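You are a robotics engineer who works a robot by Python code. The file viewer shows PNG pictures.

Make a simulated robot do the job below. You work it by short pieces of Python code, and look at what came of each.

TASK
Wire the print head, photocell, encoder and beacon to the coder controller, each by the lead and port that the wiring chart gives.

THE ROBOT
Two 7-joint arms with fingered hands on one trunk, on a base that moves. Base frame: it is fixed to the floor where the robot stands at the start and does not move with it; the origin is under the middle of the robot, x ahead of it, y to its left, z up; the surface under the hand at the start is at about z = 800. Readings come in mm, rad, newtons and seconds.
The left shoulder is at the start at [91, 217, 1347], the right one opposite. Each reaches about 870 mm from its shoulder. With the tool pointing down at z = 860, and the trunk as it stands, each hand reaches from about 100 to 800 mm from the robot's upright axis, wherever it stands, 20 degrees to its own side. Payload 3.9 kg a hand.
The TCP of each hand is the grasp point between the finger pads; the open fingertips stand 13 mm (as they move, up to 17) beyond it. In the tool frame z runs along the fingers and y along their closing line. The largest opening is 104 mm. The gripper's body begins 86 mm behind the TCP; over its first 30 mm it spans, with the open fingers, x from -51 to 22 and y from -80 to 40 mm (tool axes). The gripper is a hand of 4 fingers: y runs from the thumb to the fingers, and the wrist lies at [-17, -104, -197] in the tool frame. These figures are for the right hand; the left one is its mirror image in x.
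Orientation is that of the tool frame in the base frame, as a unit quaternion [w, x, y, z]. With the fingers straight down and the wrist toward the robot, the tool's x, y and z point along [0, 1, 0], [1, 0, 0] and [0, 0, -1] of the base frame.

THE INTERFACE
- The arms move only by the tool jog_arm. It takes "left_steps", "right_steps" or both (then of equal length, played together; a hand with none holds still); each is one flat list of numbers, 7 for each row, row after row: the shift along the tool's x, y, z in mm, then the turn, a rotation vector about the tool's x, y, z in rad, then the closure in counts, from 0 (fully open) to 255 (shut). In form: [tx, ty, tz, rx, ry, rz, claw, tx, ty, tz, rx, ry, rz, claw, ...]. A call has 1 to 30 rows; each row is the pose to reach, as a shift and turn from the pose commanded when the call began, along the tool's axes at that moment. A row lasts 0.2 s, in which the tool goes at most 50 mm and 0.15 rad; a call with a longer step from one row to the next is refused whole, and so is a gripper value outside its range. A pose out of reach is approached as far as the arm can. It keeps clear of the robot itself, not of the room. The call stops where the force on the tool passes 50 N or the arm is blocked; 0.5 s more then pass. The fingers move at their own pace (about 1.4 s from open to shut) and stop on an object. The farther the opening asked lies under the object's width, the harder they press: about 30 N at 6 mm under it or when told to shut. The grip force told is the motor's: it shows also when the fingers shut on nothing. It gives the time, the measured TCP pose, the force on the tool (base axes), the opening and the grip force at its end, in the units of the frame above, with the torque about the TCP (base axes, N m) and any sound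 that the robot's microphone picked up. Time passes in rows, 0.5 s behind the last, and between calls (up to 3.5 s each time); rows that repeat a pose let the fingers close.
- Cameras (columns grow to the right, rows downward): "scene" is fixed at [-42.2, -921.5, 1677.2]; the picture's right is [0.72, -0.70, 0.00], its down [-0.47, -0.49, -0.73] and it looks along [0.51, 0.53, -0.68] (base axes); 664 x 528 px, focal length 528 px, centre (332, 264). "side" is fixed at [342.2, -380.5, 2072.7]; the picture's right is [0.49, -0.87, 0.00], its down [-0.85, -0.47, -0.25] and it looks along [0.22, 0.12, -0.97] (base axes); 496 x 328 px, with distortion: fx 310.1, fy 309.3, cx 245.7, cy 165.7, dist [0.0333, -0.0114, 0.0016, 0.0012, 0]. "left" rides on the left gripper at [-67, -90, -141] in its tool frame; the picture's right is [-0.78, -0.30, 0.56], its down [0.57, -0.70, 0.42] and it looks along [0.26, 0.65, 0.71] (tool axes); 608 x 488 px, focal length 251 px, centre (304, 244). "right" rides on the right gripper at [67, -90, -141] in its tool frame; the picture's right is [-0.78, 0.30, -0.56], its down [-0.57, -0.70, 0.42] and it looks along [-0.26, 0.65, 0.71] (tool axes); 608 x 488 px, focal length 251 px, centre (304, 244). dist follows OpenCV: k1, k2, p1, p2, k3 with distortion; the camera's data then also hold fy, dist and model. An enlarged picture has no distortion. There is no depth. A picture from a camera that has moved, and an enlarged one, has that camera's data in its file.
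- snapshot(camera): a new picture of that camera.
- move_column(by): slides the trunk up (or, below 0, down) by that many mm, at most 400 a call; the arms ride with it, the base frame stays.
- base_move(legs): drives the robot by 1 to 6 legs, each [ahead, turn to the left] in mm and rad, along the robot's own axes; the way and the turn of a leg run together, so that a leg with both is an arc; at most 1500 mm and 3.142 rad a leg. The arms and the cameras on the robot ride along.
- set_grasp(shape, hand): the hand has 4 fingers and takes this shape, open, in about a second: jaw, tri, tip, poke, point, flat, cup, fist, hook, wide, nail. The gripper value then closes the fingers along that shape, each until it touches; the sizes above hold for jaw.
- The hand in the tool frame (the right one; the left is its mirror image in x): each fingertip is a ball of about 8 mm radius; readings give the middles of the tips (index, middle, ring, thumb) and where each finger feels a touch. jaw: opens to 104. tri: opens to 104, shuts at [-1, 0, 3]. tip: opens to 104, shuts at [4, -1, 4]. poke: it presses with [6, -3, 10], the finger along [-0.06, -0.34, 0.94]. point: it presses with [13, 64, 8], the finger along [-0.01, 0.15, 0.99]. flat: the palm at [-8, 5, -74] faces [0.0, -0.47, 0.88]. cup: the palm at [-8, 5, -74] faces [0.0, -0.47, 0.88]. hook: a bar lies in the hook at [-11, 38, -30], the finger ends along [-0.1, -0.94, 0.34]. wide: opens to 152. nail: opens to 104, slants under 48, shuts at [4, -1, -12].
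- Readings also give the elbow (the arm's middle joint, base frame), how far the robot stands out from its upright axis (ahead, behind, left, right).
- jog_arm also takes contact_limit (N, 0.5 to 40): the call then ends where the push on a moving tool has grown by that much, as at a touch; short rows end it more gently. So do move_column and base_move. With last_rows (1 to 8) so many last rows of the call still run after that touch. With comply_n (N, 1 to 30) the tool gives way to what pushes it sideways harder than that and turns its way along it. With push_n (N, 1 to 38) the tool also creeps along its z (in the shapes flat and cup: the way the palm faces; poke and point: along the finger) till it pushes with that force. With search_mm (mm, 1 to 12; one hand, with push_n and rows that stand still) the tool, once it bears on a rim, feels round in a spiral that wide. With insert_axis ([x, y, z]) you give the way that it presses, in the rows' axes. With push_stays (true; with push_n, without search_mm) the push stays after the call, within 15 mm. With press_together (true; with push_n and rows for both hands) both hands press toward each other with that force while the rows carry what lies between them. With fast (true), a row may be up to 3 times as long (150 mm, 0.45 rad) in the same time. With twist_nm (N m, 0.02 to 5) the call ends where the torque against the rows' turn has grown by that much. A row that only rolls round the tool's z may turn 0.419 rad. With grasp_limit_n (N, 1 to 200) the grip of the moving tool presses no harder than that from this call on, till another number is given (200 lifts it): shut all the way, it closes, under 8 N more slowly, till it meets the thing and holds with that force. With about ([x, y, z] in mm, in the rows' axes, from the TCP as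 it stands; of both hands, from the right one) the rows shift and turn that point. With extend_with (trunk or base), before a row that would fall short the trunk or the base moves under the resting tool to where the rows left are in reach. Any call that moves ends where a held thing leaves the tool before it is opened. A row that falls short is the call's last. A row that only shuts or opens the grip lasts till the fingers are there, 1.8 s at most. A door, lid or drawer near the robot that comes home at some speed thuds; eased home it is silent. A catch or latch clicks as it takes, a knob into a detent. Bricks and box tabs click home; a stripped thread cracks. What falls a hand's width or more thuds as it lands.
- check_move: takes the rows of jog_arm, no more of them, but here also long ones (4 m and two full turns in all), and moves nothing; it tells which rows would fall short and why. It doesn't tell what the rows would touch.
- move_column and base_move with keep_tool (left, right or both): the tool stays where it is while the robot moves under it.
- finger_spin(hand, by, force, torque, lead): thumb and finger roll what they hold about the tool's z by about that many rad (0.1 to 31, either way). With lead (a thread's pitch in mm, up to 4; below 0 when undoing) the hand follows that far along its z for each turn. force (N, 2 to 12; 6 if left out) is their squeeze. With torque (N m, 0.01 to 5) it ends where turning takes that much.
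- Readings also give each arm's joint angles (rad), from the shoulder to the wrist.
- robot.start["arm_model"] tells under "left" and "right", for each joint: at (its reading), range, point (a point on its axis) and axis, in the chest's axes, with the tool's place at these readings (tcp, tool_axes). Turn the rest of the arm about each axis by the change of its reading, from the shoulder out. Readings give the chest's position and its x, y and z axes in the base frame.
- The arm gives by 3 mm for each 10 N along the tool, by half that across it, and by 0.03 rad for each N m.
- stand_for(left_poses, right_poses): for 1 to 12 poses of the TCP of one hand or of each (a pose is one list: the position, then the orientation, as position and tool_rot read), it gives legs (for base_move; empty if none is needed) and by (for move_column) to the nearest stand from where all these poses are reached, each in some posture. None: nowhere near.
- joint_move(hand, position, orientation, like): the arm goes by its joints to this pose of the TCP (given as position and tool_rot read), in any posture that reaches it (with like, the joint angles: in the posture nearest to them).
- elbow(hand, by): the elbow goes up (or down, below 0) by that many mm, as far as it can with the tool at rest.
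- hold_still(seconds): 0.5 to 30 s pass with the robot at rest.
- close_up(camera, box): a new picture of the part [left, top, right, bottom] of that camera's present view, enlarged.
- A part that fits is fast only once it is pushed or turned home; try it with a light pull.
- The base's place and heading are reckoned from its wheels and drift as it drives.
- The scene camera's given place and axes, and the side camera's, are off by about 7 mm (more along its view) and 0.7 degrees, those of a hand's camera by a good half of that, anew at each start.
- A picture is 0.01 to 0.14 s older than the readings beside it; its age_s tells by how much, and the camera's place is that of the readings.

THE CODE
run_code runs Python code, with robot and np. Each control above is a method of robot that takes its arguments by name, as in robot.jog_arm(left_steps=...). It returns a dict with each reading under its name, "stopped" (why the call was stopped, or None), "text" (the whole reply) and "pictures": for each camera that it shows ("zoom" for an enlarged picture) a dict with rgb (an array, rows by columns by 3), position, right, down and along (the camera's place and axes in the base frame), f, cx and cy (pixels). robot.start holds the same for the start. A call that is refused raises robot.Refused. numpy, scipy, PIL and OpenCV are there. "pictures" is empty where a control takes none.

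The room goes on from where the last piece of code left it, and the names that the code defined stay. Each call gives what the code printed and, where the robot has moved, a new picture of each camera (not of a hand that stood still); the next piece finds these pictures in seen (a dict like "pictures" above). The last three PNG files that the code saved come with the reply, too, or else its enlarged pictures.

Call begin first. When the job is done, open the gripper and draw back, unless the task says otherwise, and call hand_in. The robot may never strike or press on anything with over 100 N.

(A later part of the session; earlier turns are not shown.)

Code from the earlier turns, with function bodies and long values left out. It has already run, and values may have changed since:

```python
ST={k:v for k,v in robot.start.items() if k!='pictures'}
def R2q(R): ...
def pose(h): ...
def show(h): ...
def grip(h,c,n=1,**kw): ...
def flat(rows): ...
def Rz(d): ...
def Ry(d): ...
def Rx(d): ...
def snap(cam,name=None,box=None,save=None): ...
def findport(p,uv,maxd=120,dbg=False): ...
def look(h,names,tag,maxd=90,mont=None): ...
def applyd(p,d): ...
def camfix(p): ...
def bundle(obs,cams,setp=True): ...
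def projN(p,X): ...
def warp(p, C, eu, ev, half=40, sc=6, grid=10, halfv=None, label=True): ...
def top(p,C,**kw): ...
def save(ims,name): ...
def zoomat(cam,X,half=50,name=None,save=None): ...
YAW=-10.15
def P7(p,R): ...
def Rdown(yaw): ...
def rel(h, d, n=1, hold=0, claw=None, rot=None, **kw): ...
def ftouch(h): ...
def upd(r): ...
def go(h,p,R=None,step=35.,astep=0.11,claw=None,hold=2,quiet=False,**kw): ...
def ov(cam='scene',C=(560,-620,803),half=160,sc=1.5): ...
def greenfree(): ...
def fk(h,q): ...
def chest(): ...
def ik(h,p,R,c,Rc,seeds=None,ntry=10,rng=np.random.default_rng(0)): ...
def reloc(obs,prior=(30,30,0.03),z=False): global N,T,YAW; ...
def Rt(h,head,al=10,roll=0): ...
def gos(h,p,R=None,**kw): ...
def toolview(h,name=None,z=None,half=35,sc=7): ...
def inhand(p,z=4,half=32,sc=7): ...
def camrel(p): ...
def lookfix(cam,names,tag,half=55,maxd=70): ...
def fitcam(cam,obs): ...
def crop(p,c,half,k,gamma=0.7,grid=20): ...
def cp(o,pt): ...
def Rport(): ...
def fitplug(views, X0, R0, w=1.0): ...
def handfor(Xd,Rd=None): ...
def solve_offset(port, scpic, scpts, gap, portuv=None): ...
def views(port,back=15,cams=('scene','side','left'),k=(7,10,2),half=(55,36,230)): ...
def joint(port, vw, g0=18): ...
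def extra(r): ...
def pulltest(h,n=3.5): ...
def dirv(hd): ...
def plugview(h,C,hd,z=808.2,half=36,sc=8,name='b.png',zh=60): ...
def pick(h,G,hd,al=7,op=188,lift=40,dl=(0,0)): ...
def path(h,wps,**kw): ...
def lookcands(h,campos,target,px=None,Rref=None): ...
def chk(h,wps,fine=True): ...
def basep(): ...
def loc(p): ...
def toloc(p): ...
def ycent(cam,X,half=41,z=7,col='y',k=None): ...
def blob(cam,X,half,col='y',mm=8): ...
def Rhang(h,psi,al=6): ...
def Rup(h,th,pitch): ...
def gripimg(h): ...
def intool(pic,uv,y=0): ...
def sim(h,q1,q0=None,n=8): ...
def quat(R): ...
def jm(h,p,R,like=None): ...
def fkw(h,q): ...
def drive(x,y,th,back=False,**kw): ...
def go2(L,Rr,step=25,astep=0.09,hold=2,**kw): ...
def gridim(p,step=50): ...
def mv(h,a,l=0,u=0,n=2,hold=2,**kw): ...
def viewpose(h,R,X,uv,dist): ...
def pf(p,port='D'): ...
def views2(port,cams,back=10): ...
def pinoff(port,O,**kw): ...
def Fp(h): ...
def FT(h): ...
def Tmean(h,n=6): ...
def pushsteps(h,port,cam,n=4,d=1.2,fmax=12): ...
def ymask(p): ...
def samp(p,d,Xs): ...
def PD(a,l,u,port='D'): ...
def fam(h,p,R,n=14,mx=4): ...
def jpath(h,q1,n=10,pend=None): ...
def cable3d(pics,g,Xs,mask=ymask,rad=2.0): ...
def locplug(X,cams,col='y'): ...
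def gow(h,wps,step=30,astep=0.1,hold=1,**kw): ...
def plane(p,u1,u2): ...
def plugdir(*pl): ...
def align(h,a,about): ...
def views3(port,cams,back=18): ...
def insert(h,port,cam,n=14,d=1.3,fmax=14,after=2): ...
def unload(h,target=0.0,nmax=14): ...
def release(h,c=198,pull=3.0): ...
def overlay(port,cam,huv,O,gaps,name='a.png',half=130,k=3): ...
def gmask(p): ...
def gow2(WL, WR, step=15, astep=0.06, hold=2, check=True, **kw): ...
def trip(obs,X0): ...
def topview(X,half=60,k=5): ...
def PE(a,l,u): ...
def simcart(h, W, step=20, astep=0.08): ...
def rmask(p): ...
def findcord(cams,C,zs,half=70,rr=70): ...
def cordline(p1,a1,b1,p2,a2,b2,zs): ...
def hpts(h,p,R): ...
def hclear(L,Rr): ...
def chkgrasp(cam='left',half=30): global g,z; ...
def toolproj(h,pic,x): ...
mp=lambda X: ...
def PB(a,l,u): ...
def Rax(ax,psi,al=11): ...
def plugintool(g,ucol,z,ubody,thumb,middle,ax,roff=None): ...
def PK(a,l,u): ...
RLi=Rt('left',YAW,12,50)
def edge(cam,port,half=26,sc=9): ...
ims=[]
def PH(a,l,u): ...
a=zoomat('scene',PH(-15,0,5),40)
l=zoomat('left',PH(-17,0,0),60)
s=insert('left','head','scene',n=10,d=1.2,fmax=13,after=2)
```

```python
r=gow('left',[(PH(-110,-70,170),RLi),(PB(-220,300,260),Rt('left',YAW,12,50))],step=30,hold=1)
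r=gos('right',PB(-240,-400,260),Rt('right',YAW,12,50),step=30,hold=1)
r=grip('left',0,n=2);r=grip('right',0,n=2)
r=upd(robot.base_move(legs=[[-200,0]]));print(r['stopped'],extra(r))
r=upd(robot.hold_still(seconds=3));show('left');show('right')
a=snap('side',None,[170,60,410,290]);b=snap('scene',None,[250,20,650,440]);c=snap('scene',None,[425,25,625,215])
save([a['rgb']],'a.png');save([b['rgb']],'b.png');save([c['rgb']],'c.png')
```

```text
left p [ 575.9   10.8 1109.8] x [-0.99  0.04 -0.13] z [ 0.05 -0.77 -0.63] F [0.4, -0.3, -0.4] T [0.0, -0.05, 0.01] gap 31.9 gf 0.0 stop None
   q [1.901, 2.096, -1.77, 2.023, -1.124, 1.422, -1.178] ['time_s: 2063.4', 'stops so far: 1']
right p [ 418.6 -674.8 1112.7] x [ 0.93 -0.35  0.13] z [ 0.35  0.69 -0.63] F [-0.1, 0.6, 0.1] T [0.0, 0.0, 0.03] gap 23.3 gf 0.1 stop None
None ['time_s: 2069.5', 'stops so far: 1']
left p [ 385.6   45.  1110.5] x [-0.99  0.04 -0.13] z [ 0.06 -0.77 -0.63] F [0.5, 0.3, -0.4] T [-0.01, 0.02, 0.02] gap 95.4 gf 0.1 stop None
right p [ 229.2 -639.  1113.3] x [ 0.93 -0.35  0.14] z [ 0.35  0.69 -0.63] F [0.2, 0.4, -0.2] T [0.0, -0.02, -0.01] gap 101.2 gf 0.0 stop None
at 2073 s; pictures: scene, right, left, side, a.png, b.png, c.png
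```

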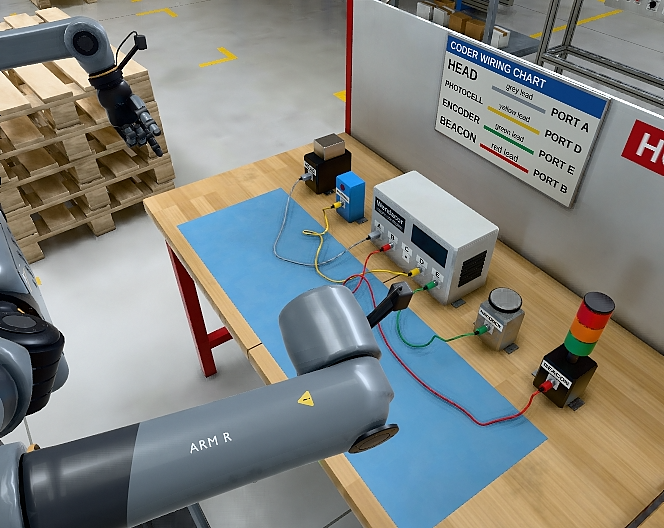

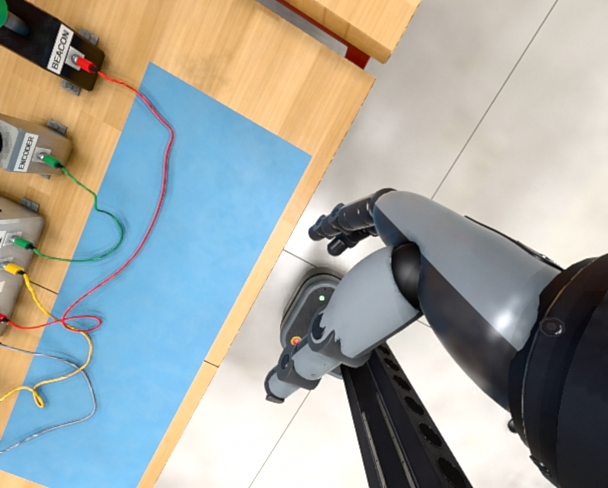

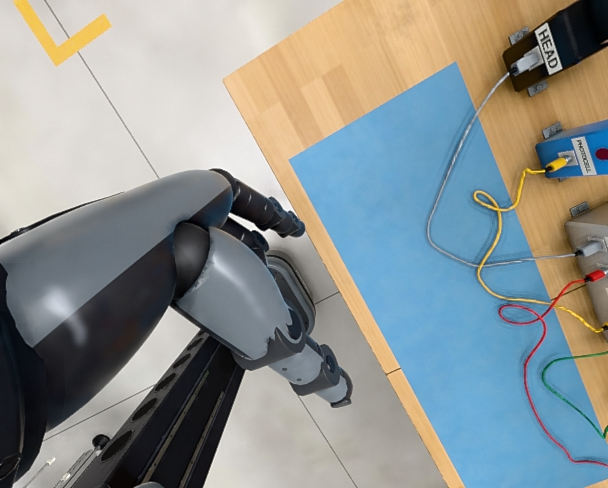

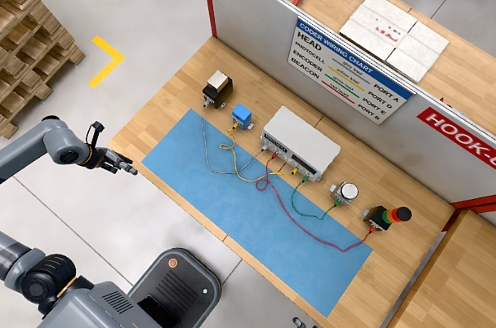

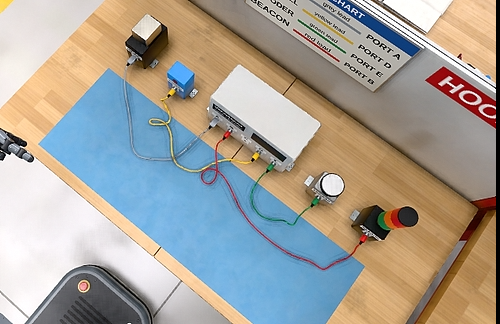

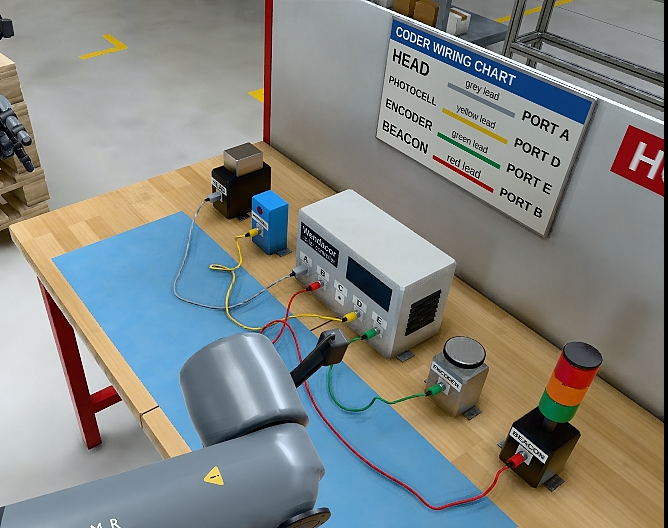

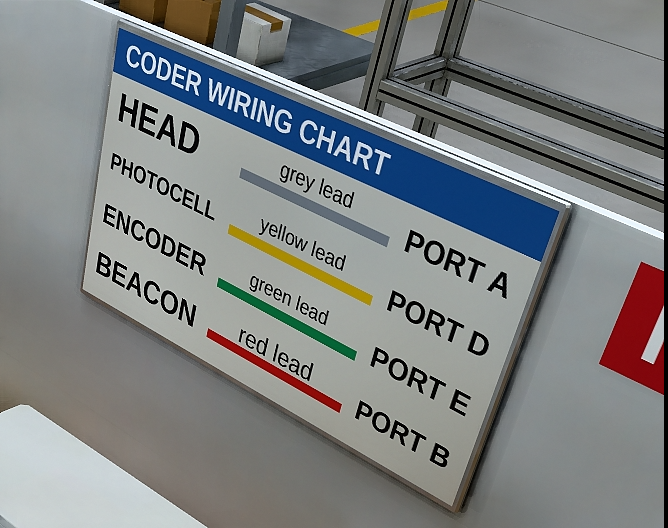

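Request:
hand_in()

```text
Handed in.
```

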